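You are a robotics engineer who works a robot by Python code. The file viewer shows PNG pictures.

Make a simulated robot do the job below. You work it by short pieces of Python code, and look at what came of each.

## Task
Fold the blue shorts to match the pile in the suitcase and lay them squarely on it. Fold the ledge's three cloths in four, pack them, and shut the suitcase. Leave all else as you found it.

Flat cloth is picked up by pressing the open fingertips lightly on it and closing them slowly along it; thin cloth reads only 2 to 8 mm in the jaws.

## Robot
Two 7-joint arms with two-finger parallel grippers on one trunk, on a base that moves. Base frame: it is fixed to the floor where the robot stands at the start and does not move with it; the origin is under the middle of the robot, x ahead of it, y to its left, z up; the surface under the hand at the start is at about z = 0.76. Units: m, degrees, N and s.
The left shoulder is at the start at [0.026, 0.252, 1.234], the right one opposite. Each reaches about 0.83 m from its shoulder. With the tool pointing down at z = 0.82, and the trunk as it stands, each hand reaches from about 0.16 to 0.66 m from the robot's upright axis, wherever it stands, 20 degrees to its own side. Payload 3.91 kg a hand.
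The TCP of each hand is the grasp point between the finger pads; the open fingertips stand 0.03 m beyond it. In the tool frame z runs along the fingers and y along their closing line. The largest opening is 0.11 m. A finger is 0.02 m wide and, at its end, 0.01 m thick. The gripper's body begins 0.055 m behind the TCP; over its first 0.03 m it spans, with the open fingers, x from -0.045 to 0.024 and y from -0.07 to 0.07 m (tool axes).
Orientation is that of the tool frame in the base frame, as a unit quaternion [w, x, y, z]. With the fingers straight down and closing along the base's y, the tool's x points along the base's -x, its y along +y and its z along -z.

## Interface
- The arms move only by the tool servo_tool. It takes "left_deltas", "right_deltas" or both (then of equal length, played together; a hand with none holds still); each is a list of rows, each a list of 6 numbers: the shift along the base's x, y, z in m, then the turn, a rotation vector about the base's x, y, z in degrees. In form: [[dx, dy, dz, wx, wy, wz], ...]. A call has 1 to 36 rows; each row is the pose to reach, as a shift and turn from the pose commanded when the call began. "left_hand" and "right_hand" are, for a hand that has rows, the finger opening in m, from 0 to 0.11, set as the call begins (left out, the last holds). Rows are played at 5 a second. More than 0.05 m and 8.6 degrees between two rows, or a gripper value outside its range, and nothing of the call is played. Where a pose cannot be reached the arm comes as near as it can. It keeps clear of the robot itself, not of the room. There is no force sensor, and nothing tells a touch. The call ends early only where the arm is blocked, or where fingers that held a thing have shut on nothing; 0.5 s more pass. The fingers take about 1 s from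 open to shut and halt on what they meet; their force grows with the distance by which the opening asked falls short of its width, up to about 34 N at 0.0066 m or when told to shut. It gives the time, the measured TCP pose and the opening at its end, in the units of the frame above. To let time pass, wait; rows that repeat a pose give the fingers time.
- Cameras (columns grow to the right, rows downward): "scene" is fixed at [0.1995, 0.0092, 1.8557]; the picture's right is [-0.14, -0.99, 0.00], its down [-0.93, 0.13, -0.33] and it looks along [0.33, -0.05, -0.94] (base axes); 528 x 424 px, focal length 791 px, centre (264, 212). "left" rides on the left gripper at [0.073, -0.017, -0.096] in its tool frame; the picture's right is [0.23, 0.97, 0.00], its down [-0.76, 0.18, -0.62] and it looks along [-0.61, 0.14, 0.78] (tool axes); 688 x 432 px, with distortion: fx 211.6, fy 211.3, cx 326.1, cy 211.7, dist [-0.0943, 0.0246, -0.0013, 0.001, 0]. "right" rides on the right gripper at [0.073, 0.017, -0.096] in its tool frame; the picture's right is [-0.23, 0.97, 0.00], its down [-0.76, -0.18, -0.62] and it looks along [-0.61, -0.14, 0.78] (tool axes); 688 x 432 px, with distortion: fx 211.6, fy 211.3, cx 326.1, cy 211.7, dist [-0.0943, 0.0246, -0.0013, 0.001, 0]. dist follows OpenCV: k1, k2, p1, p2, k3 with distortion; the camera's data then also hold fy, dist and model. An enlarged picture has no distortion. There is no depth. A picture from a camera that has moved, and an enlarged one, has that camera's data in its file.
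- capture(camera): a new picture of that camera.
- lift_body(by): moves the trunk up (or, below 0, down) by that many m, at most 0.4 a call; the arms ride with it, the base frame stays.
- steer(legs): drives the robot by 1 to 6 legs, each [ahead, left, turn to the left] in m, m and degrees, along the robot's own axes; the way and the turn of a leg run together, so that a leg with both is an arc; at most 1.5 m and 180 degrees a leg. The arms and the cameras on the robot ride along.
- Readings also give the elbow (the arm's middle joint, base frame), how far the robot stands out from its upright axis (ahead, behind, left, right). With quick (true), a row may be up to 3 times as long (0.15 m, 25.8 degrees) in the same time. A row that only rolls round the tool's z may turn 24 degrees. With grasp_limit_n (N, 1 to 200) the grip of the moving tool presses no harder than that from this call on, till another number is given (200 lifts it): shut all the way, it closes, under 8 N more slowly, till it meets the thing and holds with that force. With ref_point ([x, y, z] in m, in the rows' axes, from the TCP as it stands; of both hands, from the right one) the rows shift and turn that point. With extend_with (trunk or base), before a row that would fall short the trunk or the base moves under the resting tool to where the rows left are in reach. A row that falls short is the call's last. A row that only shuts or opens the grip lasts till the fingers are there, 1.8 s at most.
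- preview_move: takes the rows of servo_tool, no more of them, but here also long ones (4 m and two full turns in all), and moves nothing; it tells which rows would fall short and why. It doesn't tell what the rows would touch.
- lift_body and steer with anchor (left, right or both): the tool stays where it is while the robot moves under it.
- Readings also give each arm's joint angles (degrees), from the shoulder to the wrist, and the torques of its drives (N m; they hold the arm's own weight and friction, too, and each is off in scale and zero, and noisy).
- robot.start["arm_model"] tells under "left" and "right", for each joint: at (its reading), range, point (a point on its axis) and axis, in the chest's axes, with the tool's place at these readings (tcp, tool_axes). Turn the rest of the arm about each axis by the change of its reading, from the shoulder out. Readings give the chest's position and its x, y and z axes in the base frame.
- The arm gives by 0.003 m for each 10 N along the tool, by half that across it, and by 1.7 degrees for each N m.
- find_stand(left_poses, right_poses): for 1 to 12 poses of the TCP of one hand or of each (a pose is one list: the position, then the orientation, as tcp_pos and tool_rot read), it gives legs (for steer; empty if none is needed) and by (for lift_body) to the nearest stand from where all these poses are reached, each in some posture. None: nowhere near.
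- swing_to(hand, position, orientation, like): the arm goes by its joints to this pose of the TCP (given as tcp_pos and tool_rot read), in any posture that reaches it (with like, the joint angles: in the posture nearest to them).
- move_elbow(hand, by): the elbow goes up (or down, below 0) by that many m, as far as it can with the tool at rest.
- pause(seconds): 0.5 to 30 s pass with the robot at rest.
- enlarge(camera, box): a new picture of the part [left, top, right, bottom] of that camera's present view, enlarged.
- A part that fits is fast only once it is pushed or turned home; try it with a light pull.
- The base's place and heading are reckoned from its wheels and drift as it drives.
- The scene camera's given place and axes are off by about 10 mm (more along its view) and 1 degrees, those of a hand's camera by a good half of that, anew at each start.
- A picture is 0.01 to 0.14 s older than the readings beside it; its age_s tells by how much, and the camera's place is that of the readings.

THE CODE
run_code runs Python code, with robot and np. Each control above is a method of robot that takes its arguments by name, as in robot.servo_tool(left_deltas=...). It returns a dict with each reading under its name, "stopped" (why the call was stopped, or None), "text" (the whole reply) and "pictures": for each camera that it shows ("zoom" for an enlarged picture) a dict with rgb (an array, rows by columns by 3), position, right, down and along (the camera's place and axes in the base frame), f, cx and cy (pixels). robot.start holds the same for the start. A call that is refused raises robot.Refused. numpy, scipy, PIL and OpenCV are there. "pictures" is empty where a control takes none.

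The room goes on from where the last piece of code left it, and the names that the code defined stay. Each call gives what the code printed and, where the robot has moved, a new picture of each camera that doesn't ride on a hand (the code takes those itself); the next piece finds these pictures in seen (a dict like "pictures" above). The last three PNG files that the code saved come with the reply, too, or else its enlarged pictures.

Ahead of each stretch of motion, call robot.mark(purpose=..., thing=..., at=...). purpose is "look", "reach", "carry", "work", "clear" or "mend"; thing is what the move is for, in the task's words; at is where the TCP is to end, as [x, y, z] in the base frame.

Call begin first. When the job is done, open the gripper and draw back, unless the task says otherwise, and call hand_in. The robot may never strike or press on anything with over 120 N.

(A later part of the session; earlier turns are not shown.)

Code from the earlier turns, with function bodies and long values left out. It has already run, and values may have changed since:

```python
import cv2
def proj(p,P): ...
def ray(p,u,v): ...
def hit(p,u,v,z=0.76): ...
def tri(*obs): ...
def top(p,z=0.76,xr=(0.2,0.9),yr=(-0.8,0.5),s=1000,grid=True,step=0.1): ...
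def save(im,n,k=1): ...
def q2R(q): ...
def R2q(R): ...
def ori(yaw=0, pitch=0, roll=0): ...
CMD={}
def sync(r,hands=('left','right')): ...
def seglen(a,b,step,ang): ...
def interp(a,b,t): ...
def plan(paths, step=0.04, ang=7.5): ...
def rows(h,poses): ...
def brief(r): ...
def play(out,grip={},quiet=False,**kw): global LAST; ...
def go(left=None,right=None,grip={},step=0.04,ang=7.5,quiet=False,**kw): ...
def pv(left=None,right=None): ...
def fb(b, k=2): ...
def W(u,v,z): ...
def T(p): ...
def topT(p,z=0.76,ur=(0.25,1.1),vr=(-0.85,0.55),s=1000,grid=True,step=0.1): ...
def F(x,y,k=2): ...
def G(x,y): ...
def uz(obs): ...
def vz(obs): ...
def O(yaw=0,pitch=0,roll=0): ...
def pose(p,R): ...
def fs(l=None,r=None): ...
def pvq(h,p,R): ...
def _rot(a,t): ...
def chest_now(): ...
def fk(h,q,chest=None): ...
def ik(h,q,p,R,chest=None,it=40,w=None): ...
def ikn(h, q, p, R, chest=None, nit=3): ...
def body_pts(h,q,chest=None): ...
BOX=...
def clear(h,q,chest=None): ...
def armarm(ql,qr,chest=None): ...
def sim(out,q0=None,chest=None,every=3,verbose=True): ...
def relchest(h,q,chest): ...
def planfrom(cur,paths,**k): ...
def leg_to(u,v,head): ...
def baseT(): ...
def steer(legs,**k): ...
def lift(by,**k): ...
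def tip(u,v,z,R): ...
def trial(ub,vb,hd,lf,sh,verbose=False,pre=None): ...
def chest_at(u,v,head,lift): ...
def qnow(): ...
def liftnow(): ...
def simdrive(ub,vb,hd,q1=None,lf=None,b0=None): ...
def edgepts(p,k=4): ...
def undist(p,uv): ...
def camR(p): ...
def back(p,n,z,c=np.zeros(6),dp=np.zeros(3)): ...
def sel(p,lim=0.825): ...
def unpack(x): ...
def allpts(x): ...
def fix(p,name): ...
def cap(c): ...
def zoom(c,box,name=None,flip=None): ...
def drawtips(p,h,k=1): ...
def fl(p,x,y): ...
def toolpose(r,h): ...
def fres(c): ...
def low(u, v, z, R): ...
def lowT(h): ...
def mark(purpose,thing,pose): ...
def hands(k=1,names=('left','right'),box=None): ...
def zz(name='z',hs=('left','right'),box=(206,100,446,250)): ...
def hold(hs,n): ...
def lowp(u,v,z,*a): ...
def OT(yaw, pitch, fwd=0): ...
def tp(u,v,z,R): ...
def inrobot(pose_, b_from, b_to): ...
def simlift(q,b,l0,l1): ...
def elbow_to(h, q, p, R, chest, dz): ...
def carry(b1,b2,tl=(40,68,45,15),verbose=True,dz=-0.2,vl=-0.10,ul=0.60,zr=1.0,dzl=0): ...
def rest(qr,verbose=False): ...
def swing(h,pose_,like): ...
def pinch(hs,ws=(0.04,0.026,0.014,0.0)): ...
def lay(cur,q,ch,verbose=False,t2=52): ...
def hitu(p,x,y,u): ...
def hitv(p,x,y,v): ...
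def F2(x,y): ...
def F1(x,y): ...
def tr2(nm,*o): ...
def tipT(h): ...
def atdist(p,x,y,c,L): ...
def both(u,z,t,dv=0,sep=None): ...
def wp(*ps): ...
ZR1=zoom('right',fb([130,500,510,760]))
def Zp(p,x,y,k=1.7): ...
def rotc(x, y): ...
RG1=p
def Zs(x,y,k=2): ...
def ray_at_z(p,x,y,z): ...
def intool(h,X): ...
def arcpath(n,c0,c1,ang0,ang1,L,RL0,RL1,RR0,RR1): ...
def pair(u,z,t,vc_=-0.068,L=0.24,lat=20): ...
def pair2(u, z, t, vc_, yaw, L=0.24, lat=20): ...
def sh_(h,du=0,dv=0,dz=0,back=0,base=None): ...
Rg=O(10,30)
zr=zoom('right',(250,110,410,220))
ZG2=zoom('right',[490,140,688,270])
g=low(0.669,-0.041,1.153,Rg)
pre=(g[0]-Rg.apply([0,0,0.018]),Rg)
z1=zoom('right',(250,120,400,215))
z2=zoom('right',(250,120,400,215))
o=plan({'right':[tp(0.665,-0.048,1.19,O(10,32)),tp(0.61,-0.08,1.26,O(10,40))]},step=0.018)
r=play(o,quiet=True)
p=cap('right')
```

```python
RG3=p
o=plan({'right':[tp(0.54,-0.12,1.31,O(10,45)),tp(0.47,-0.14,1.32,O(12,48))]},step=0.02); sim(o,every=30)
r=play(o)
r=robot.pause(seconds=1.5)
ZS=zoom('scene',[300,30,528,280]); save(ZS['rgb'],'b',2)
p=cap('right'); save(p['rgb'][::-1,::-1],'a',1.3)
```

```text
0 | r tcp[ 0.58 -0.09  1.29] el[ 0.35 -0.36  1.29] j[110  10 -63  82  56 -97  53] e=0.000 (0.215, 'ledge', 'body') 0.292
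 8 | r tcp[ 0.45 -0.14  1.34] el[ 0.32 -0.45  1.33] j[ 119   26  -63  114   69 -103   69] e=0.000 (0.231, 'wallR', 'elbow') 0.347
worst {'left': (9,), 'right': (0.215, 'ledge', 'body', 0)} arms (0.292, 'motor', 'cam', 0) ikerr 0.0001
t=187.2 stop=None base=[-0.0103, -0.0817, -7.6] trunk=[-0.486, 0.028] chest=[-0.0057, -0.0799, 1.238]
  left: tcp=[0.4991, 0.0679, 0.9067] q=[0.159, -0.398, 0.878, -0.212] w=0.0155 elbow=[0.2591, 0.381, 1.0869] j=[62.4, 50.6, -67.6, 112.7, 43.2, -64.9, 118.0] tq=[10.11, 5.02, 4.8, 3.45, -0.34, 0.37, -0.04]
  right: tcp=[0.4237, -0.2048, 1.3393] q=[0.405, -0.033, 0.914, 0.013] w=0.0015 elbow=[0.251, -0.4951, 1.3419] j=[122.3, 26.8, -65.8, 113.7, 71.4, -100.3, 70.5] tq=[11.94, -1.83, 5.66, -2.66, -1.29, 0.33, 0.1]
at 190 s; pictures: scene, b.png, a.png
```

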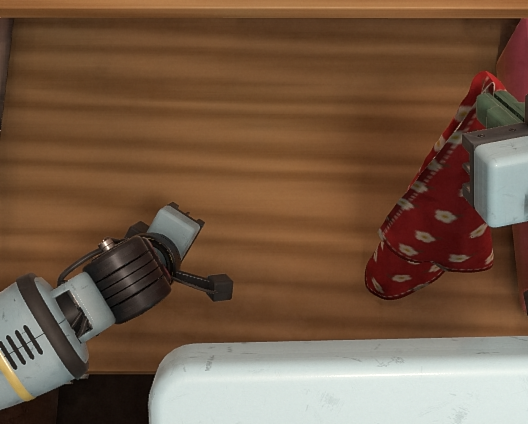

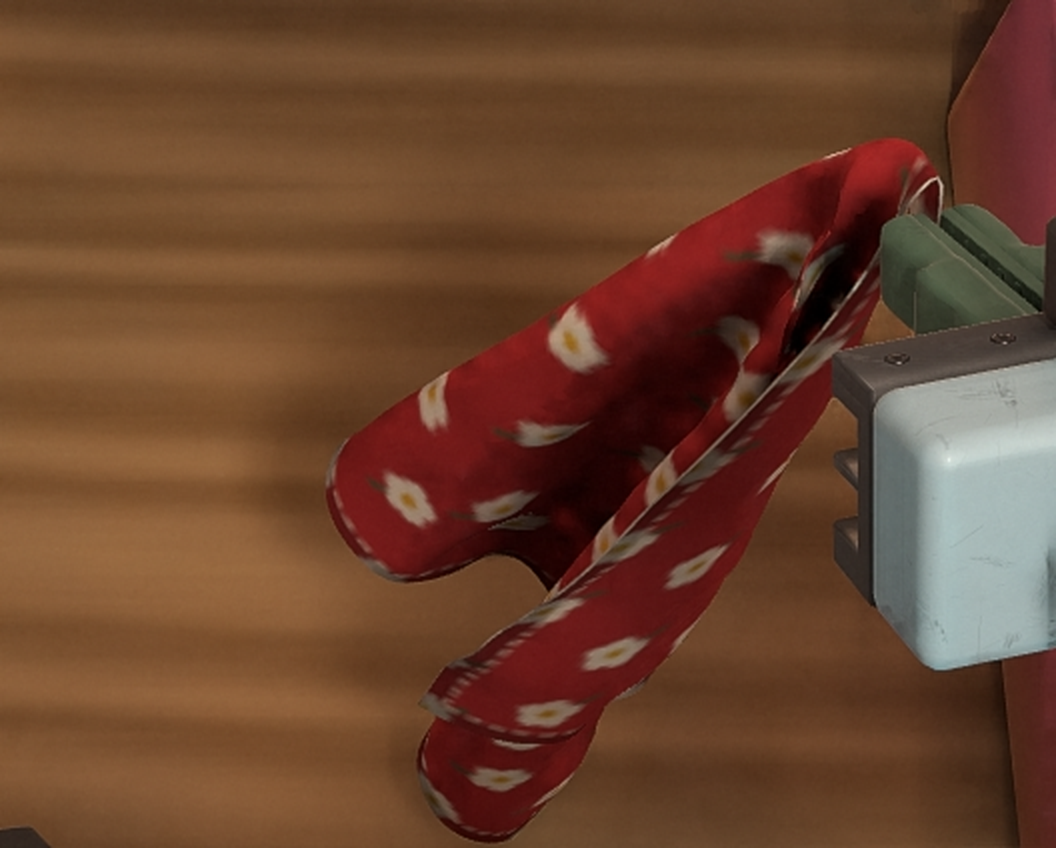

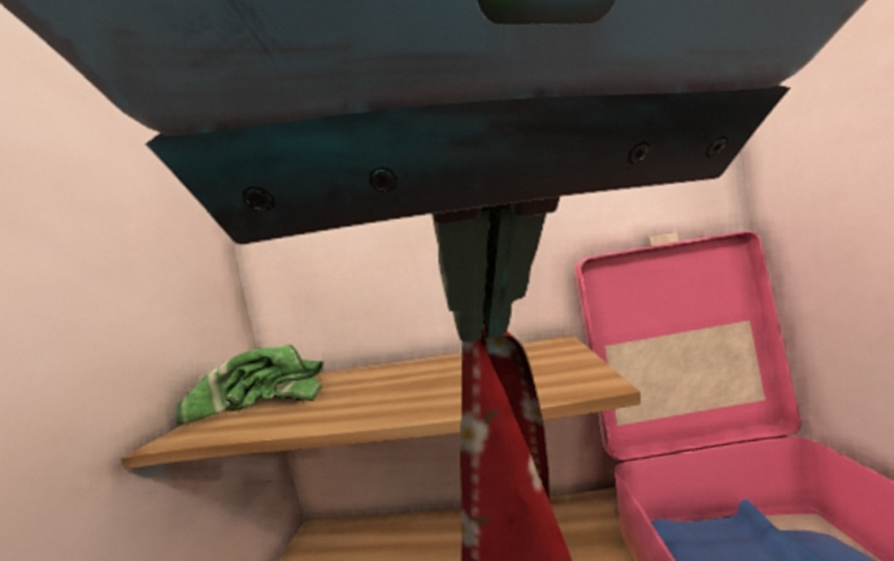

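```python
Rl=O(90,-68)
o=plan({'left':[tp(0.48,0.06,0.94,OT(78,-38,15)),tp(0.455,0.02,0.99,Rl)]},ang=7); sim(o,every=30)
mark('reach','red cloth',tp(0.44,-0.11,0.97,Rl))
r=play(o,grip={'left':0.06})
def settle(maxn=4):
    a=cap('scene')['rgb'].astype(float)
    for i in range(maxn):
        robot.pause(seconds=1.0); b=cap('scene')['rgb'].astype(float); d=(np.abs(cv2.blur(a-b,(3,3))).max(2)>25).sum(); print('moved px',d); a=b
        if d<150: break
settle()
LY=cap('left'); save(LY['rgb'][::-1,::-1],'a',1.5)
ZS=zoom('scene',[300,60,528,310]); save(ZS['rgb'],'b',2)
```

```text
0 | l tcp[0.48 0.13 0.92] el[0.21 0.41 1.09] j[ 64  50 -66 111  52 -65 117] e=0.000 (0.019, 'wallL', 'elbow') 0.342
11 | l tcp[0.46 0.05 1.  ] el[0.2  0.39 1.05] j[ 53  45 -46  99 116 -59 114] e=0.000 (0.038, 'wallL', 'elbow') 0.326
worst {'left': (0.019, 'wallL', 'elbow', 0), 'right': (9,)} arms (0.318, 'cam', 'body', 6) ikerr 0.0
t=192.5 stop=None base=[-0.0103, -0.0817, -7.6] trunk=[-0.486, 0.028] chest=[-0.0055, -0.0798, 1.2377]
  left: tcp=[0.4574, -0.0142, 1.0015] q=[-0.422, -0.546, 0.623, -0.368] w=0.0595 elbow=[0.248, 0.3609, 1.048] j=[52.3, 44.7, -45.2, 98.9, 115.5, -59.0, 114.1] tq=[10.97, 5.87, 5.36, 4.0, 1.06, 0.38, -0.1]
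  right: tcp=[0.4239, -0.2047, 1.3393] q=[0.404, -0.033, 0.914, 0.013] w=0.0015 elbow=[0.251, -0.4951, 1.3419] j=[122.4, 26.7, -65.8, 113.6, 71.5, -100.4, 70.5] tq=[12.22, -2.16, 5.75, -2.91, -1.27, 0.23, 0.1]
moved px 2318
moved px 120
at 196 s; pictures: scene, a.png, b.png
```

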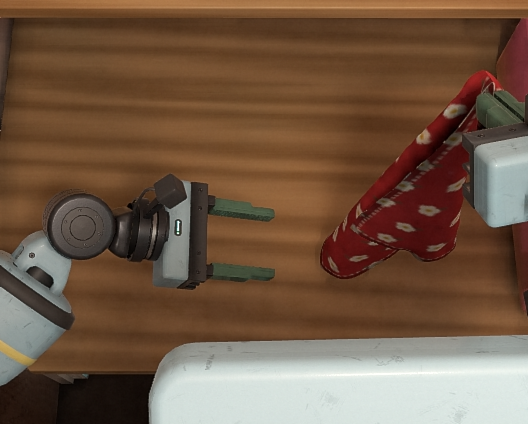

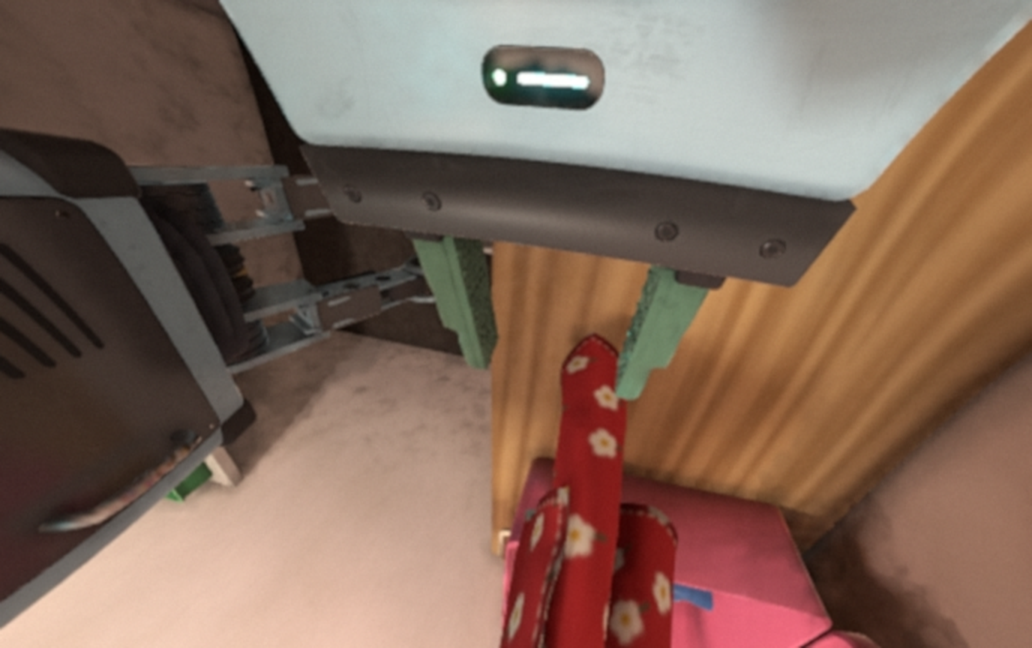

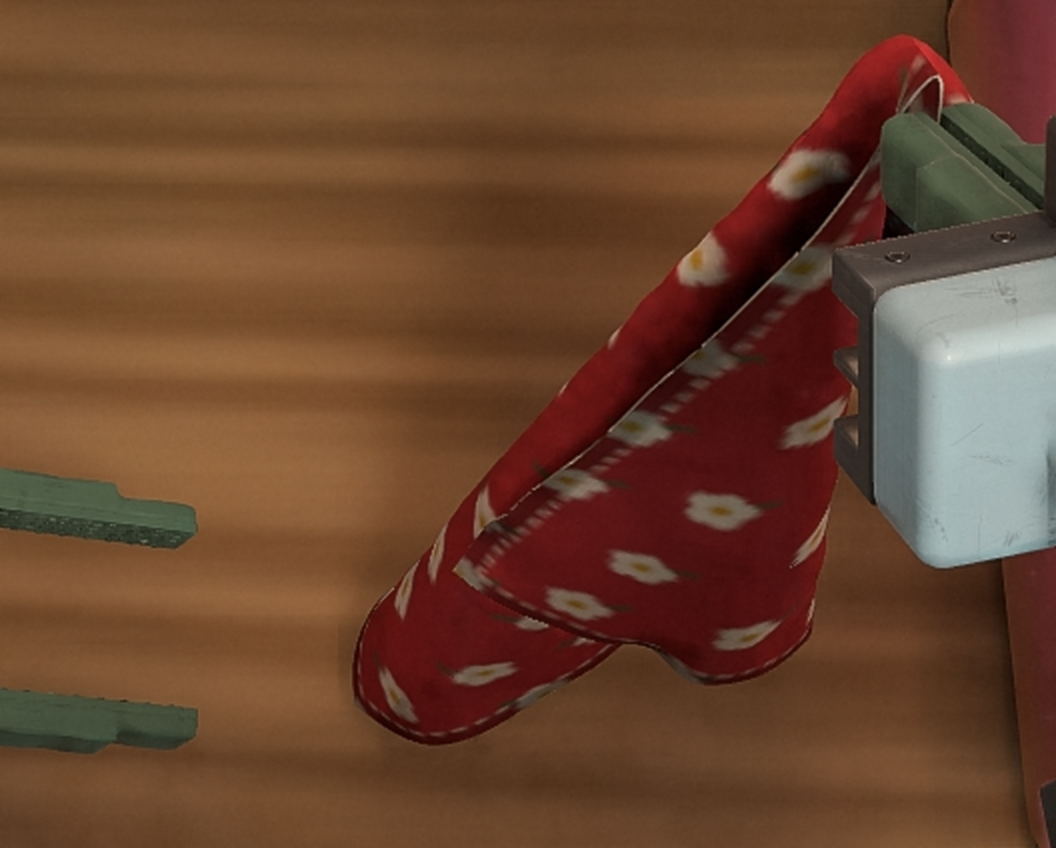

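```python
ZL_=zoom('left',fb([480,440,700,620],1.5)); save(ZL_['rgb'][::-1,::-1],'a',1.5)
ZS=zoom('scene',[315,175,415,285]); save(ZS['rgb'],'b',1.7)
```

```text
at 196 s; pictures: a.png, b.png
```

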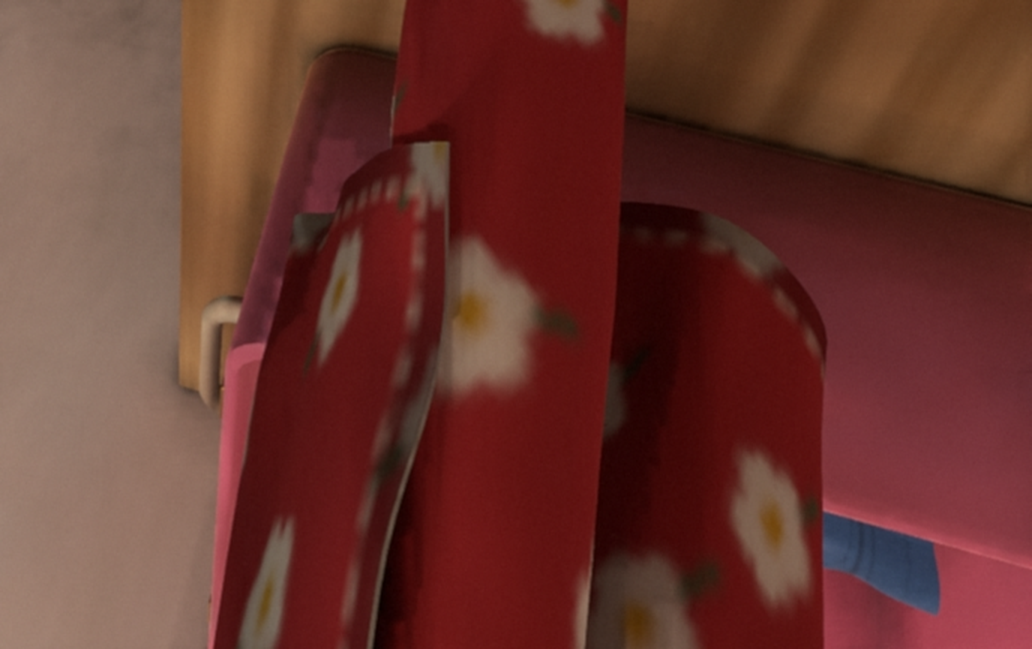

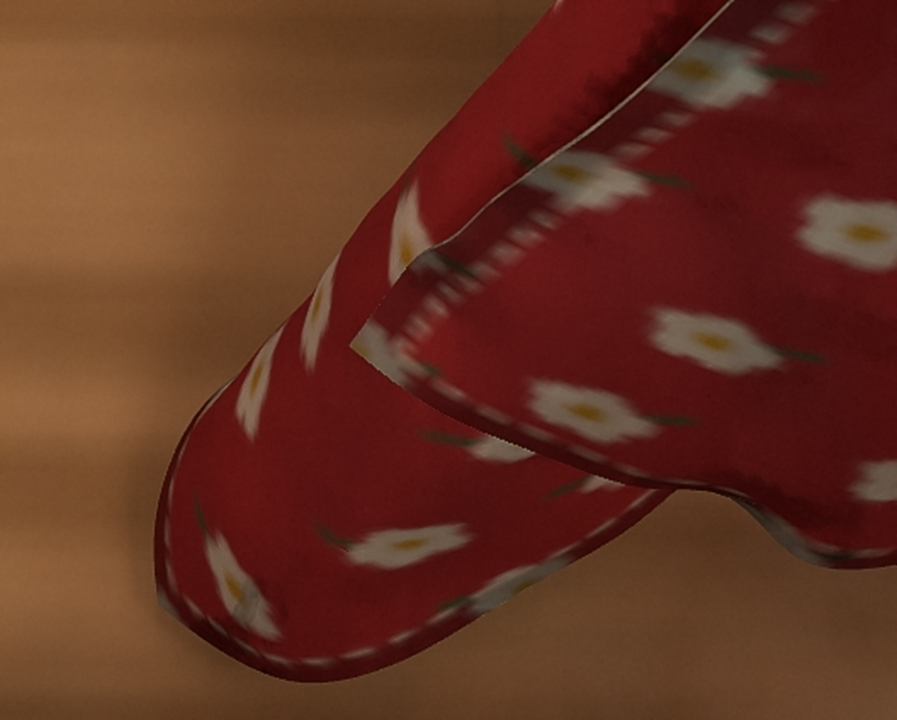

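```python
def ZL(x,y): return (ZL_,*Zp(ZL_,x,y,1.5))
def ZSc(x,y,k=1.7): return (ZS,*Zs(x,y,k))
cR=tr2('corner',ZL(447,142),ZSc(351,346)); print(np.linalg.norm(cR-tipT('right')))
tr2('panel flower',ZL(342,293),ZSc(587,411))
tr2('panel flower 2',ZL(268,600),ZSc(712,341))
tr2('roll flower',ZL(470,312),ZSc(407,250))
tr2('edge bend',ZL(441,330),ZSc(418,257))
tr2('edge up',ZL(378,600),ZSc(545,165))
tr2('bottom',(LY,*F(592,335,1.5)),ZSc(160,590))
tr2('roll flower low',(LY,*F(603,442,1.5)),ZSc(322,305))
```

```text
corner [ 0.4763 -0.0692  0.9863] 0.0001
0.3402720532633748
panel flower [ 0.4614 -0.1085  0.9974] 0.0004
panel flower 2 [ 0.4597 -0.1222  1.0424] 0.0001
roll flower [ 0.485  -0.0762  1.0121] 0.0004
edge bend [ 0.4815 -0.0774  1.0159] 0.0013
edge up [ 0.4822 -0.0942  1.0489] 0.0055
bottom [ 0.4722 -0.047   0.8344] 0.0006
roll flower low [ 0.4945 -0.0683  0.9489] 0.0013
at 196 s; pictures: none, as the robot has not moved
```

```python
Rl=O(90,-85)
o=plan({'left':[tp(0.425,-0.04,0.958,Rl),tp(0.425,-0.097,0.957,Rl),tp(0.468,-0.097,0.957,Rl)]},step=[0.03,0.02,0.008]); sim(o,verbose=False)
r=play(o,grip={'left':0.05},quiet=True); robot.pause(seconds=0.8)
ZL_=zoom('left',(240,100,410,230)); save(ZL_['rgb'][::-1,::-1],'a',1.5)
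ZS=zoom('scene',[315,175,415,285]); save(ZS['rgb'],'b',1.7)
```

```text
worst {'left': (0.05, 'wallL', 'elbow', 0), 'right': (9,)} arms (0.329, 'cam', 'cam', 5) ikerr 0.0002
at 201 s; pictures: scene, a.png, b.png
```

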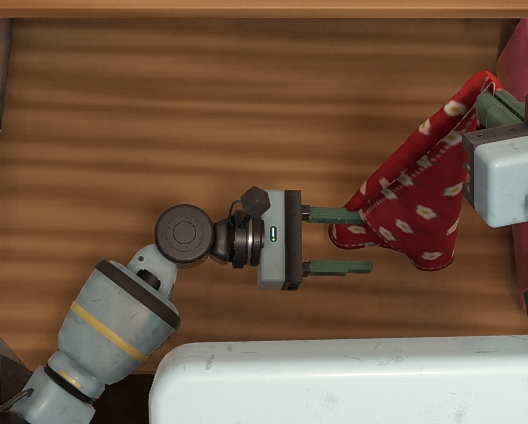

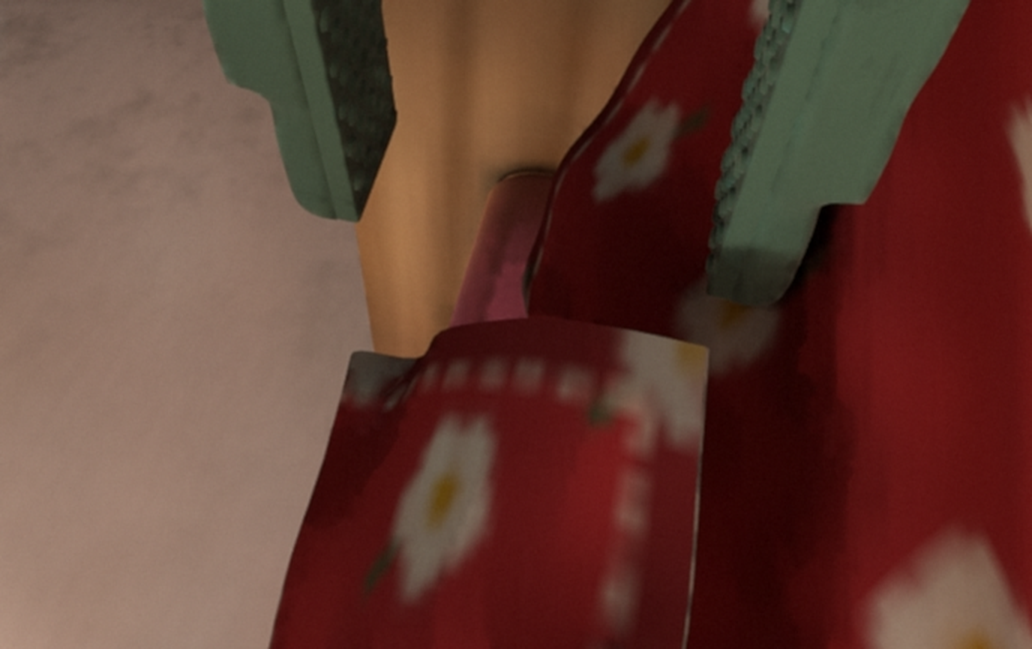

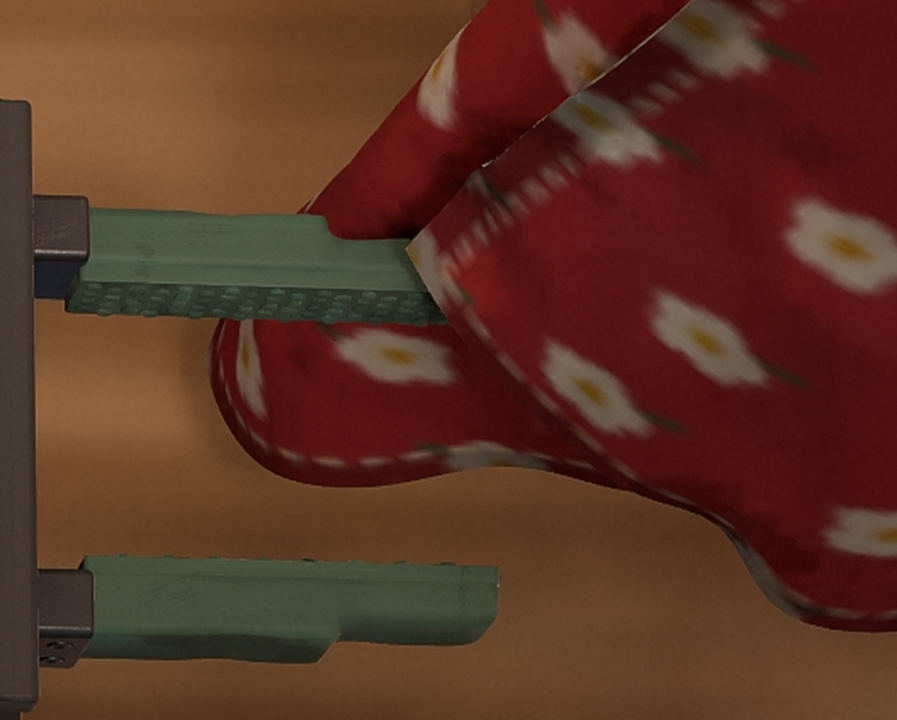

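```python
cR=tr2('corner',ZL(708,349),ZSc(406,250)); f1=tr2('panel flower',ZL(442,497),ZSc(590,390)); tr2('roll flower',ZL(985,640),ZSc(437,75))
print(intool('left',cR),intool('left',f1),tipT('left'))
```

```text
corner [ 0.4924 -0.0792  0.9877] 0.0011
panel flower [ 0.4637 -0.1087  0.999 ] 0.0006
roll flower [ 0.5194 -0.0829  1.0095] 0.0008
[ 0.0288 -0.0248  0.0098] [0.0426 0.0039 0.0382] [ 0.4677 -0.0968  0.9573]
at 201 s; pictures: none, as the robot has not moved
```

```python
r=go(left=[tp(0.482,-0.099,0.958,Rl),tp(0.484,-0.101,0.996,Rl)],step=0.009,quiet=True)
ZL_=zoom('left',(240,130,410,260)); save(ZL_['rgb'][::-1,::-1],'a',1.5)
ZS=zoom('scene',[325,160,425,270]); save(ZS['rgb'],'b',1.7)
```

```text
at 203 s; pictures: scene, a.png, b.png
```

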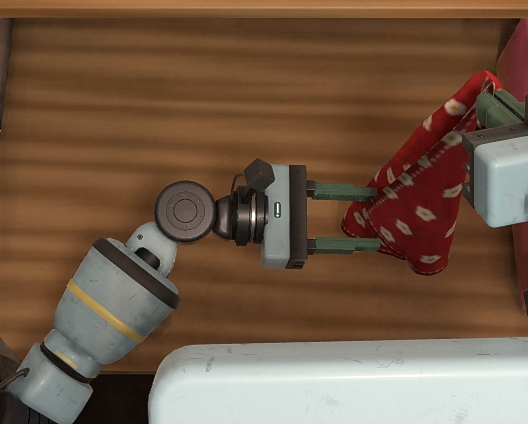

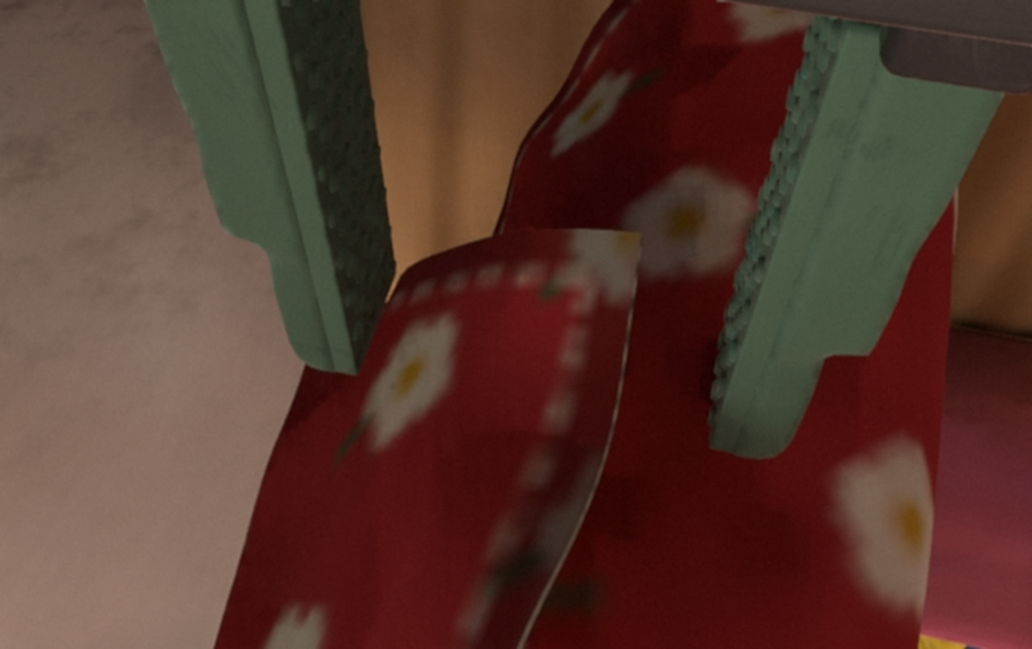

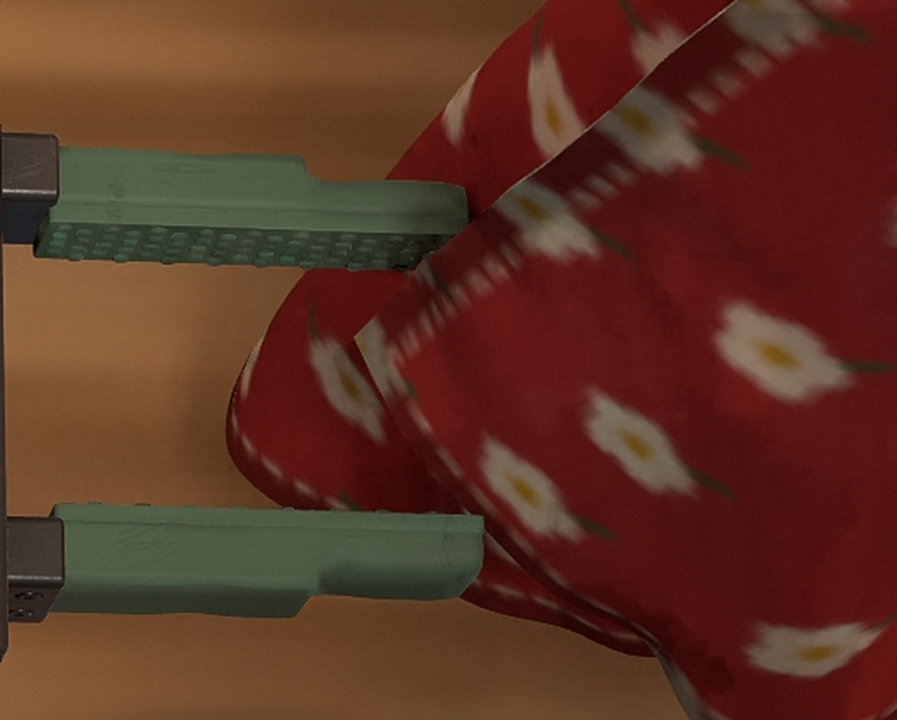

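```python
import inspect
print(tipT('left'),tipT('right'))
P=hands(1.3)
```

```text
[ 0.4836 -0.1008  0.9964] [ 0.4697 -0.14    1.3191]
at 203 s; pictures: hands.png
```

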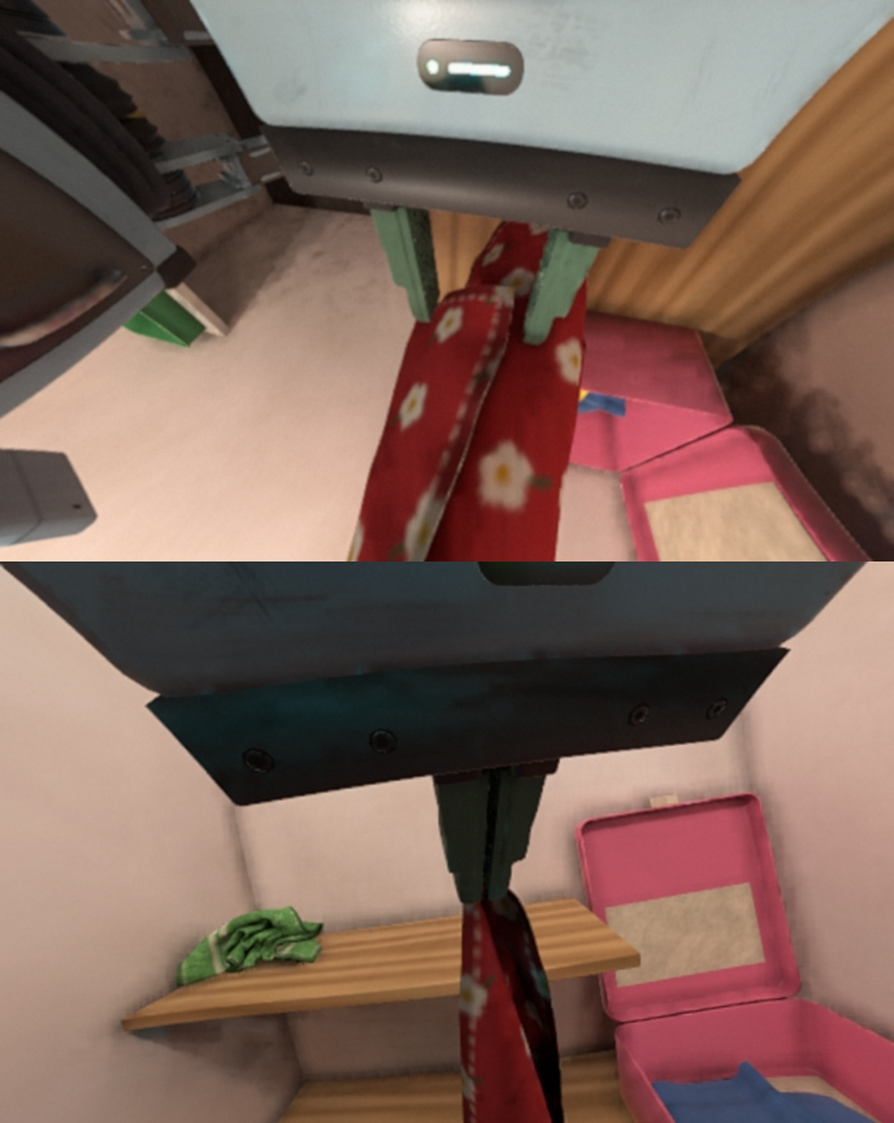

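```python
zl=zoom('left',(250,120,420,260))
print(type(zl), zl.keys() if isinstance(zl,dict) else None)
sc=cap('scene')
save(sc['rgb'] if isinstance(sc,dict) else sc,'sc',2)
```

```text
<class 'dict'> dict_keys(['position', 'right', 'down', 'along', 'f', 'cx', 'cy', 'age_s', 'rgb'])
at 203 s; pictures: sc.png
```

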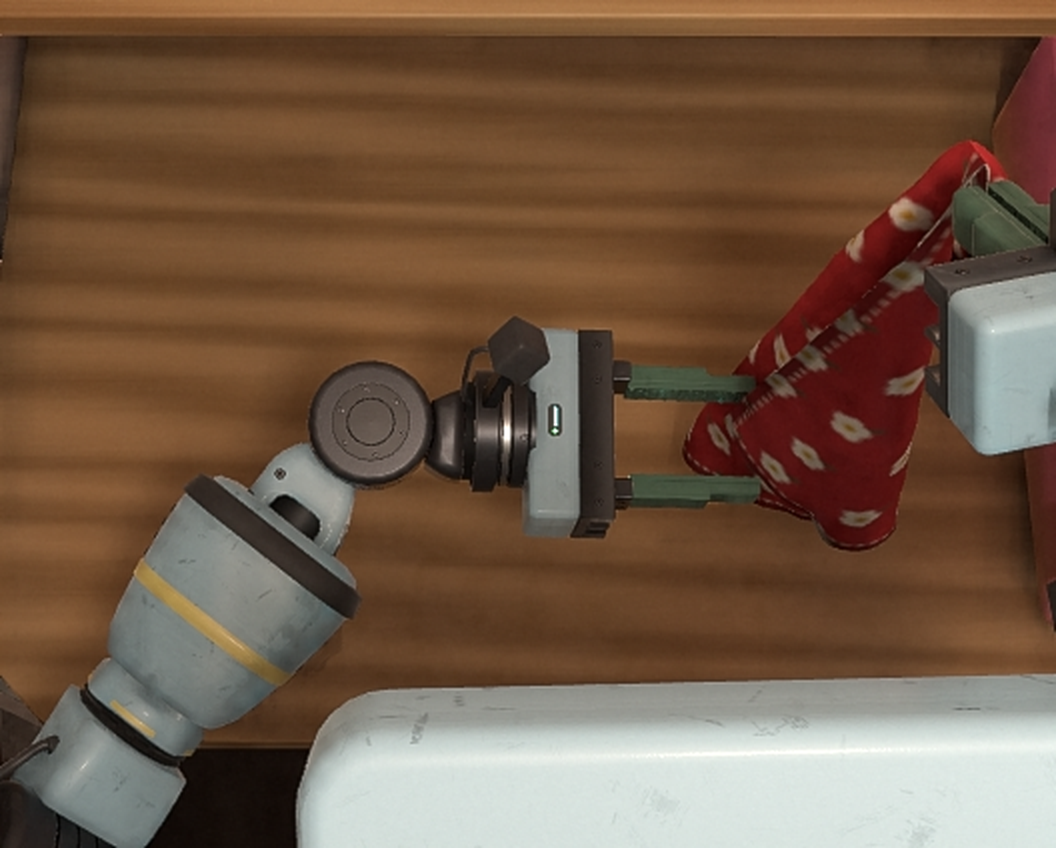

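```python
robot.mark(purpose='reach',thing='red cloth, second corner',at=[float(x) for x in CMD['left'][0]])
r=pinch(('left',),(0.02,0.0))
zl=zoom('left',(250,120,420,260),'zl')
zs=zoom('scene',(300,130,500,290),'zs')
```

```text
204.1 [0.0195] None
209.4 [0.0019] None
[array([ 0.4837, -0.0998,  0.9863])]
at 209 s; pictures: scene, zl.png, zs.png
```

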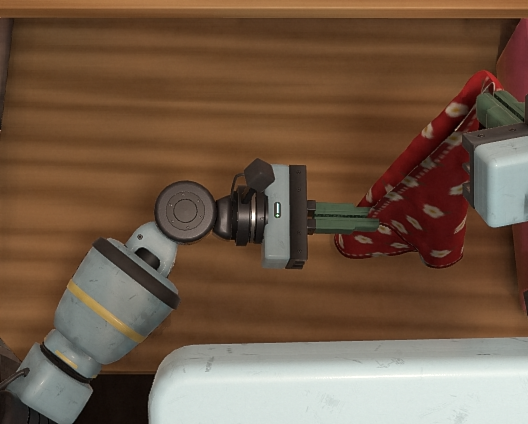

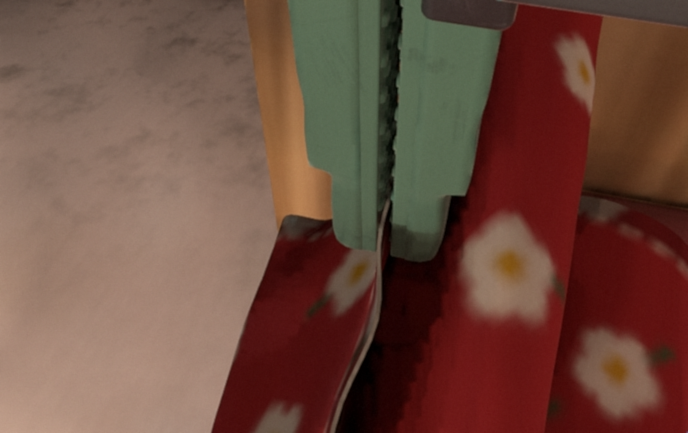

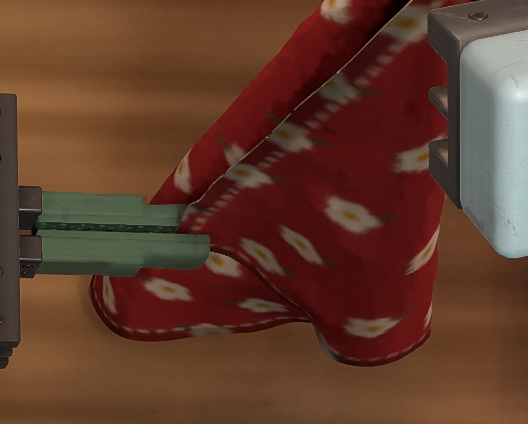

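```python
tl,tr=tipT('left'),tipT('right')
L=np.linalg.norm(tl-tr); print(L, tl,tr, baseT())
a0=np.degrees(np.arctan2(tr[2]-tl[2],tl[1]-tr[1])); print(a0)
print(BOX)
def tipsof(ps):
    out=[]
    for p,R in ps:
        Rm=R.as_matrix() if hasattr(R,'as_matrix') else R
        out.append(np.round(T(np.array(p)+0.03*Rm[:,2]),3))
    return out
ap=arcpath(6,(tl+tr)/2,np.array((0.48,-0.05,1.15)),a0,0,L,CMD['left'][1],O(90,-30),CMD['right'][1],O(-90,-30))
print(type(ap))
for h in ap: print(h,tipsof(ap[h]))
o=plan(ap)
res=sim(o)
print(type(res))
```

```text
0.32562469554576995 [ 0.4837 -0.1007  0.9963] [ 0.4697 -0.14    1.3192] [ 0.001  -0.0823  0.3   ]
83.06699285175132
{'table': ([0.338, -0.77, 0.7], [0.93, 0.44, 0.755]), 'ledge': ([0.667, -0.316, 1.125], [0.93, 0.42, 1.151]), 'wallL': ([-2, 0.495, 0], [2, 1, 3]), 'wallR': ([-2, -1.5, 0], [2, -0.747, 3]), 'back': ([0.905, -2, 0], [2, 2, 3]), 'caseF': ([0.408, -0.72, 0.7], [0.425, -0.33, 0.908]), 'caseL': ([0.408, -0.346, 0.7], [0.825, -0.33, 0.908]), 'caseR': ([0.408, -0.72, 0.7], [0.825, -0.7, 0.908]), 'lid': ([0.83, -0.72, 0.7], [0.93, -0.33, 1.33]), 'wallL2': ([0.41, 0.42, 0], [2, 1, 3])}
<class 'dict'>
left [array([ 0.477, -0.051,  1.309]), array([ 0.478, -0.004,  1.289]), array([0.478, 0.037, 1.262]), array([0.479, 0.071, 1.228]), array([0.479, 0.096, 1.19 ]), array([0.48 , 0.113, 1.15 ])]
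right [array([ 0.477, -0.166,  1.004]), array([ 0.478, -0.189,  1.021]), array([ 0.478, -0.207,  1.046]), array([ 0.479, -0.218,  1.077]), array([ 0.479, -0.22 ,  1.112]), array([ 0.48 , -0.213,  1.15 ])]
 0 | l tcp[ 0.48 -0.07  1.03] el[0.24 0.3  1.01] j[ 54  27 -46  90 119 -52 109] e=0.000 (0.125, 'wallL', 'elbow') | r tcp[ 0.45 -0.15  1.31] el[ 0.32 -0.46  1.32] j[119  28 -68 117  69 -99  74] e=0.000 (0.218, 'wallR', 'elbow') 0.254
 3 | l tcp[ 0.48 -0.05  1.14] el[0.26 0.33 1.07] j[ 65  32 -46  98 117 -52 127] e=0.000 (0.095, 'wallL', 'elbow') | r tcp[ 0.45 -0.16  1.2 ] el[ 0.32 -0.48  1.26] j[108  32 -74 125  60 -96  85] e=0.000 (0.201, 'wallR', 'elbow') 0.14
 6 | l tcp[ 0.48 -0.03  1.25] el[0.29 0.34 1.13] j[ 79  35 -45 100 118 -57 141] e=0.000 (0.075, 'wallL2', 'elbow') | r tcp[ 0.46 -0.16  1.1 ] el[ 0.32 -0.49  1.2 ] j[ 97  34 -82 127  48 -90  92] e=0.000 (0.189, 'wallR', 'elbow') 0.138
 9 | l tcp[ 0.48 -0.01  1.31] el[0.3  0.35 1.19] j[ 90  36 -45  96 121 -65 147] e=0.000 (0.063, 'wallL2', 'elbow') | r tcp[ 0.46 -0.18  1.03] el[ 0.31 -0.5   1.17] j[ 90  36 -83 124  45 -87  99] e=0.000 (0.18, 'wallR', 'elbow') 0.232
12 | l tcp[0.48 0.04 1.29] el[0.29 0.37 1.2 ] j[ 92  40 -46  95 121 -74 146] e=0.000 (0.057, 'wallL', 'elbow') | r tcp[ 0.47 -0.2   1.06] el[ 0.3  -0.51  1.17] j[ 90  38 -75 119  60 -89 107] e=0.000 (0.168, 'wallR', 'elbow') 0.269
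15 | l tcp[0.48 0.07 1.27] el[0.28 0.39 1.21] j[ 93  44 -48  94 119 -82 144] e=0.000 (0.042, 'wallL', 'elbow') | r tcp[ 0.47 -0.22  1.08] el[ 0.3  -0.52  1.18] j[ 90  40 -68 114  74 -91 116] e=0.000 (0.155, 'ledge', 'body') 0.285
18 | l tcp[0.48 0.1  1.24] el[0.27 0.4  1.21] j[ 94  46 -51  94 115 -87 142] e=0.000 (0.033, 'wallL', 'elbow') | r tcp[ 0.47 -0.23  1.12] el[ 0.29 -0.52  1.19] j[ 91  40 -62 107  85 -93 126] e=0.000 (0.14, 'ledge', 'body') 0.286
21 | l tcp[0.48 0.12 1.2 ] el[0.27 0.4  1.21] j[ 94  47 -55  95 110 -91 141] e=0.000 (0.028, 'wallL', 'elbow') | r tcp[ 0.48 -0.23  1.15] el[ 0.3  -0.52  1.19] j[ 92  40 -57 101  95 -94 139] e=0.000 (0.137, 'ledge', 'body') 0.274
23 | l tcp[0.48 0.13 1.18] el[0.26 0.4  1.21] j[ 94  47 -58  96 106 -93 141] e=0.000 (0.027, 'wallL', 'elbow') | r tcp[ 0.48 -0.23  1.18] el[ 0.3  -0.52  1.2 ] j[ 92  40 -55  98 101 -94 149] e=0.000 (0.14, 'ledge', 'body') 0.277
worst {'left': (0.027, 'wallL', 'elbow', 23), 'right': (0.137, 'ledge', 'body', 20)} arms (0.115, 'body', 'body', 5) ikerr 0.0
<class 'dict'>
at 209 s; pictures: none, as the robot has not moved
```

```python
for vc in (-0.05,):
    ap=arcpath(6,(tl+tr)/2,np.array((0.48,vc,1.15)),-a0,0,L,CMD['left'][1],O(90,-30),CMD['right'][1],O(-90,-30))
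    for h in ap: print(h,tipsof(ap[h]))
    o=plan(ap)
    res=sim(o)
print(res.keys())
pp=pair(0.5,1.0,0,vc_=-0.05,L=0.325)
print(type(pp)); print({h:tipsof([pp[h]] if not isinstance(pp[h],list) else pp[h]) for h in pp})
print({h:np.round((pp[h][1].as_matrix() if hasattr(pp[h][1],'as_matrix') else pp[h][1]),2) for h in pp})
```

```text
left [array([ 0.477, -0.051,  1.004]), array([ 0.478, -0.004,  1.021]), array([0.478, 0.037, 1.046]), array([0.479, 0.071, 1.077]), array([0.479, 0.096, 1.112]), array([0.48 , 0.113, 1.15 ])]
right [array([ 0.477, -0.166,  1.309]), array([ 0.478, -0.189,  1.289]), array([ 0.478, -0.207,  1.262]), array([ 0.479, -0.218,  1.228]), array([ 0.479, -0.22 ,  1.19 ]), array([ 0.48 , -0.213,  1.15 ])]
 0 | l tcp[ 0.48 -0.05  1.  ] el[0.23 0.31 1.01] j[ 52  28 -46  88 119 -54 106] e=0.000 (0.121, 'wallL', 'elbow') | r tcp[ 0.45 -0.15  1.34] el[ 0.32 -0.46  1.34] j[ 122   27  -65  112   73 -101   75] e=0.000 (0.223, 'wallR', 'elbow') 0.31
 3 | l tcp[ 0.48 -0.01  1.02] el[0.23 0.35 1.04] j[ 56  36 -48  94 115 -56 115] e=0.000 (0.076, 'wallL', 'elbow') | r tcp[ 0.46 -0.18  1.33] el[ 0.31 -0.47  1.34] j[ 123   29  -67  106   82 -102   88] e=0.000 (0.212, 'wallR', 'elbow') 0.309
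 6 | l tcp[0.48 0.04 1.04] el[0.23 0.38 1.08] j[ 62  43 -49  97 113 -62 122] e=0.000 (0.046, 'wallL', 'elbow') | r tcp[ 0.47 -0.2   1.31] el[ 0.31 -0.48  1.34] j[ 122   32  -69  103   90 -102  101] e=0.000 (0.197, 'wallR', 'elbow') 0.309
 9 | l tcp[0.48 0.07 1.07] el[0.23 0.4  1.11] j[ 70  47 -51  99 110 -69 129] e=0.000 (0.028, 'wallL', 'elbow') | r tcp[ 0.47 -0.22  1.28] el[ 0.3  -0.5   1.31] j[ 118   35  -69  100   96 -101  114] e=0.000 (0.183, 'wallR', 'elbow') 0.297
12 | l tcp[0.48 0.1  1.11] el[0.24 0.41 1.15] j[ 78  49 -52  99 108 -78 134] e=0.000 (0.02, 'wallL', 'elbow') | r tcp[ 0.47 -0.23  1.24] el[ 0.3  -0.51  1.29] j[112  38 -68  98 101 -97 126] e=0.000 (0.167, 'wallR', 'elbow') 0.283
15 | l tcp[0.48 0.12 1.15] el[0.26 0.41 1.18] j[ 87  48 -54  98 106 -88 139] e=0.000 (0.023, 'wallL', 'elbow') | r tcp[ 0.48 -0.23  1.2 ] el[ 0.29 -0.53  1.25] j[106  41 -68  97 105 -91 139] e=0.000 (0.152, 'wallR', 'elbow') 0.274
17 | l tcp[0.48 0.13 1.18] el[0.27 0.4  1.2 ] j[ 93  47 -55  96 105 -94 141] e=0.000 (0.03, 'wallL', 'elbow') | r tcp[ 0.48 -0.23  1.18] el[ 0.29 -0.54  1.23] j[101  43 -68  98 108 -86 147] e=0.000 (0.14, 'ledge', 'body') 0.277
worst {'left': (0.02, 'wallL', 'elbow', 12), 'right': (0.14, 'ledge', 'body', 17)} arms (0.274, 'cam', 'cam', 15) ikerr 0.0
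dict_keys(['left', 'right'])
<class 'dict'>
{'left': [array([0.5  , 0.113, 1.   ])], 'right': [array([ 0.5  , -0.213,  1.   ])]}
{'left': array([[-0.13, -0.99, -0.05],
       [-0.93,  0.14, -0.34],
       [ 0.34,  0.  , -0.94]]), 'right': array([[ 0.13,  0.99,  0.05],
       [ 0.93, -0.14,  0.34],
       [ 0.34, -0.  , -0.94]])}
at 209 s; pictures: none, as the robot has not moved
```

```python
def full(vc,z0=1.14,u1=0.45,verbose=True):
    ap=arcpath(6,(tl+tr)/2,np.array((u1,vc,z0)),-a0,0,L,CMD['left'][1],O(90,-30),CMD['right'][1],O(-90,-30))
    f=wp(pair(0.42,1.10,0,vc,L,25),pair(0.46,1.07,5,vc,L,20),pair(0.60,0.925,15,vc,L,20),pair(0.52,0.865,30,vc,L,20),pair(0.43,0.778,45,vc,L,20))
    al={h:ap[h]+f[h] for h in ap}
    o=plan(al)
    return sim(o,every=4,verbose=verbose)
for vc in (-0.065,-0.08):
    print(vc); _=full(vc,u1=0.47)
```

```text
-0.065
 0 | l tcp[ 0.48 -0.06  1.  ] el[0.23 0.31 1.01] j[ 52  28 -46  88 119 -54 106] e=0.000 (0.121, 'wallL', 'elbow') | r tcp[ 0.45 -0.15  1.34] el[ 0.32 -0.46  1.34] j[ 122   27  -65  112   73 -101   75] e=0.000 (0.222, 'wallR', 'elbow') 0.31
 4 | l tcp[0.47 0.   1.02] el[0.23 0.36 1.05] j[ 58  39 -49  96 114 -57 118] e=0.000 (0.066, 'wallL', 'elbow') | r tcp[ 0.46 -0.19  1.32] el[ 0.31 -0.48  1.34] j[ 122   31  -68  106   85 -102   92] e=0.000 (0.203, 'wallR', 'elbow') 0.31
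 8 | l tcp[0.47 0.05 1.06] el[0.23 0.4  1.1 ] j[ 66  46 -51 100 110 -65 127] e=0.000 (0.033, 'wallL', 'elbow') | r tcp[ 0.46 -0.22  1.28] el[ 0.3  -0.5   1.32] j[ 119   36  -69  103   94 -101  109] e=0.000 (0.179, 'wallR', 'elbow') 0.304
12 | l tcp[0.47 0.09 1.1 ] el[0.24 0.41 1.14] j[ 77  49 -53 101 107 -76 136] e=0.000 (0.021, 'wallL', 'elbow') | r tcp[ 0.47 -0.24  1.24] el[ 0.29 -0.53  1.28] j[111  41 -68 101 101 -97 126] e=0.000 (0.155, 'wallR', 'elbow') 0.283
16 | l tcp[0.47 0.11 1.15] el[0.26 0.4  1.19] j[ 89  47 -55 100 105 -89 143] e=0.000 (0.027, 'wallL', 'elbow') | r tcp[ 0.47 -0.24  1.18] el[ 0.28 -0.55  1.24] j[102  46 -68 101 107 -88 142] e=0.000 (0.133, 'wallR', 'elbow') 0.274
20 | l tcp[0.44 0.11 1.11] el[0.25 0.41 1.18] j[ 88  50 -60 111  96 -90 149] e=0.000 (0.019, 'wallL', 'elbow') | r tcp[ 0.44 -0.24  1.11] el[ 0.27 -0.56  1.22] j[ 97  49 -72 112  99 -82 152] e=0.000 (0.118, 'wallR', 'elbow') 0.237
24 | l tcp[0.54 0.11 1.01] el[0.27 0.37 1.14] j[ 81  42 -66  93  80 -78 134] e=0.000 (0.055, 'wallL', 'elbow') | r tcp[ 0.54 -0.24  1.01] el[ 0.29 -0.53  1.17] j[ 90  41 -78  94  84 -71 139] e=0.000 (0.074, 'ledge', 'body') 0.224
28 | l tcp[0.53 0.11 0.91] el[0.24 0.39 1.1 ] j[ 69  45 -70  98  60 -57 136] e=0.000 (0.042, 'wallL', 'elbow') | r tcp[ 0.53 -0.24  0.91] el[ 0.27 -0.54  1.13] j[ 79  43 -84  98  60 -52 145] e=0.000 (0.043, 'caseL', 'body') 0.224
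32 | l tcp[0.43 0.11 0.82] el[0.15 0.42 1.04] j[ 44  51 -69 113  14 -42 159] e=0.000 (0.013, 'wallL', 'elbow') | r tcp[ 0.43 -0.24  0.82] el[ 0.16 -0.56  1.03] j[ 46  48 -73 113  11 -45 163] e=0.000 (0.019, 'caseF', 'body') 0.224
33 | l tcp[0.41 0.11 0.8 ] el[0.11 0.41 1.02] j[ 33  50 -63 113   2 -39 161] e=0.000 (0.018, 'wallL', 'elbow') | r tcp[ 0.41 -0.24  0.8 ] el[ 0.12 -0.55  1.01] j[ 34  47 -65 113   0 -43 163] e=0.000 (0.024, 'caseF', 'body') 0.224
worst {'left': (0.011, 'wallL', 'elbow', 19), 'right': (0.019, 'caseF', 'body', 30)} arms (0.224, 'cam', 'cam', 21) ikerr 0.0001
-0.08
 0 | l tcp[ 0.48 -0.06  1.  ] el[0.23 0.31 1.01] j[ 52  27 -46  88 119 -54 106] e=0.000 (0.122, 'wallL', 'elbow') | r tcp[ 0.45 -0.15  1.34] el[ 0.32 -0.46  1.34] j[ 122   27  -65  112   73 -101   75] e=0.000 (0.222, 'wallR', 'elbow') 0.31
 4 | l tcp[ 0.47 -0.    1.02] el[0.23 0.36 1.05] j[ 58  38 -49  96 114 -57 118] e=0.000 (0.068, 'wallL', 'elbow') | r tcp[ 0.46 -0.19  1.32] el[ 0.31 -0.48  1.34] j[ 122   32  -68  107   85 -102   92] e=0.000 (0.199, 'wallR', 'elbow') 0.31
 8 | l tcp[0.47 0.05 1.06] el[0.23 0.39 1.1 ] j[ 67  45 -51 100 110 -65 128] e=0.000 (0.036, 'wallL', 'elbow') | r tcp[ 0.46 -0.23  1.28] el[ 0.3  -0.51  1.32] j[ 119   37  -68  103   94 -101  109] e=0.000 (0.173, 'wallR', 'elbow') 0.304
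12 | l tcp[0.47 0.08 1.1 ] el[0.25 0.4  1.14] j[ 78  48 -53 102 106 -75 137] e=0.000 (0.026, 'wallL', 'elbow') | r tcp[ 0.47 -0.25  1.24] el[ 0.29 -0.53  1.28] j[111  42 -68 101 102 -97 125] e=0.000 (0.148, 'wallR', 'elbow') 0.283
16 | l tcp[0.47 0.1  1.15] el[0.27 0.4  1.19] j[ 89  46 -56 101 104 -88 144] e=0.000 (0.034, 'wallL', 'elbow') | r tcp[ 0.47 -0.26  1.18] el[ 0.27 -0.56  1.24] j[102  47 -68 101 108 -88 141] e=0.000 (0.124, 'wallR', 'elbow') 0.274
20 | l tcp[0.44 0.09 1.11] el[0.26 0.4  1.18] j[ 89  48 -61 111  96 -89 151] e=0.000 (0.027, 'wallL', 'elbow') | r tcp[ 0.44 -0.25  1.11] el[ 0.26 -0.57  1.22] j[ 97  51 -72 112 100 -83 150] e=0.000 (0.109, 'wallR', 'elbow') 0.237
24 | l tcp[0.54 0.09 1.01] el[0.28 0.37 1.14] j[ 82  40 -67  93  79 -77 136] e=0.000 (0.063, 'wallL', 'elbow') | r tcp[ 0.54 -0.25  1.01] el[ 0.28 -0.53  1.17] j[ 90  43 -78  94  85 -71 137] e=0.000 (0.074, 'ledge', 'body') 0.224
28 | l tcp[0.53 0.09 0.91] el[0.25 0.38 1.1 ] j[ 70  43 -71  98  59 -57 139] e=0.000 (0.049, 'wallL', 'elbow') | r tcp[ 0.53 -0.25  0.91] el[ 0.26 -0.55  1.13] j[ 78  45 -83  99  62 -51 143] e=0.000 (0.033, 'caseL', 'body') 0.224
32 | l tcp[0.43 0.09 0.82] el[0.15 0.41 1.03] j[ 44  49 -70 113  13 -44 160] e=0.000 (0.022, 'wallL', 'elbow') | r tcp[ 0.43 -0.25  0.82] el[ 0.16 -0.57  1.04] j[ 46  51 -73 113  12 -43 163] e=0.000 (0.004, 'caseF', 'body') 0.224
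33 | l tcp[0.41 0.09 0.8 ] el[0.12 0.4  1.01] j[ 33  48 -64 113   1 -41 161] e=0.000 (0.026, 'wallL', 'elbow') | r tcp[ 0.41 -0.25  0.8 ] el[ 0.12 -0.56  1.01] j[ 34  49 -65 113   0 -41 163] e=0.000 (0.011, 'caseF', 'body') 0.224
worst {'left': (0.019, 'wallL', 'elbow', 19), 'right': (0.004, 'caseF', 'body', 30)} arms (0.224, 'cam', 'cam', 21) ikerr 0.0001
at 209 s; pictures: none, as the robot has not moved
```

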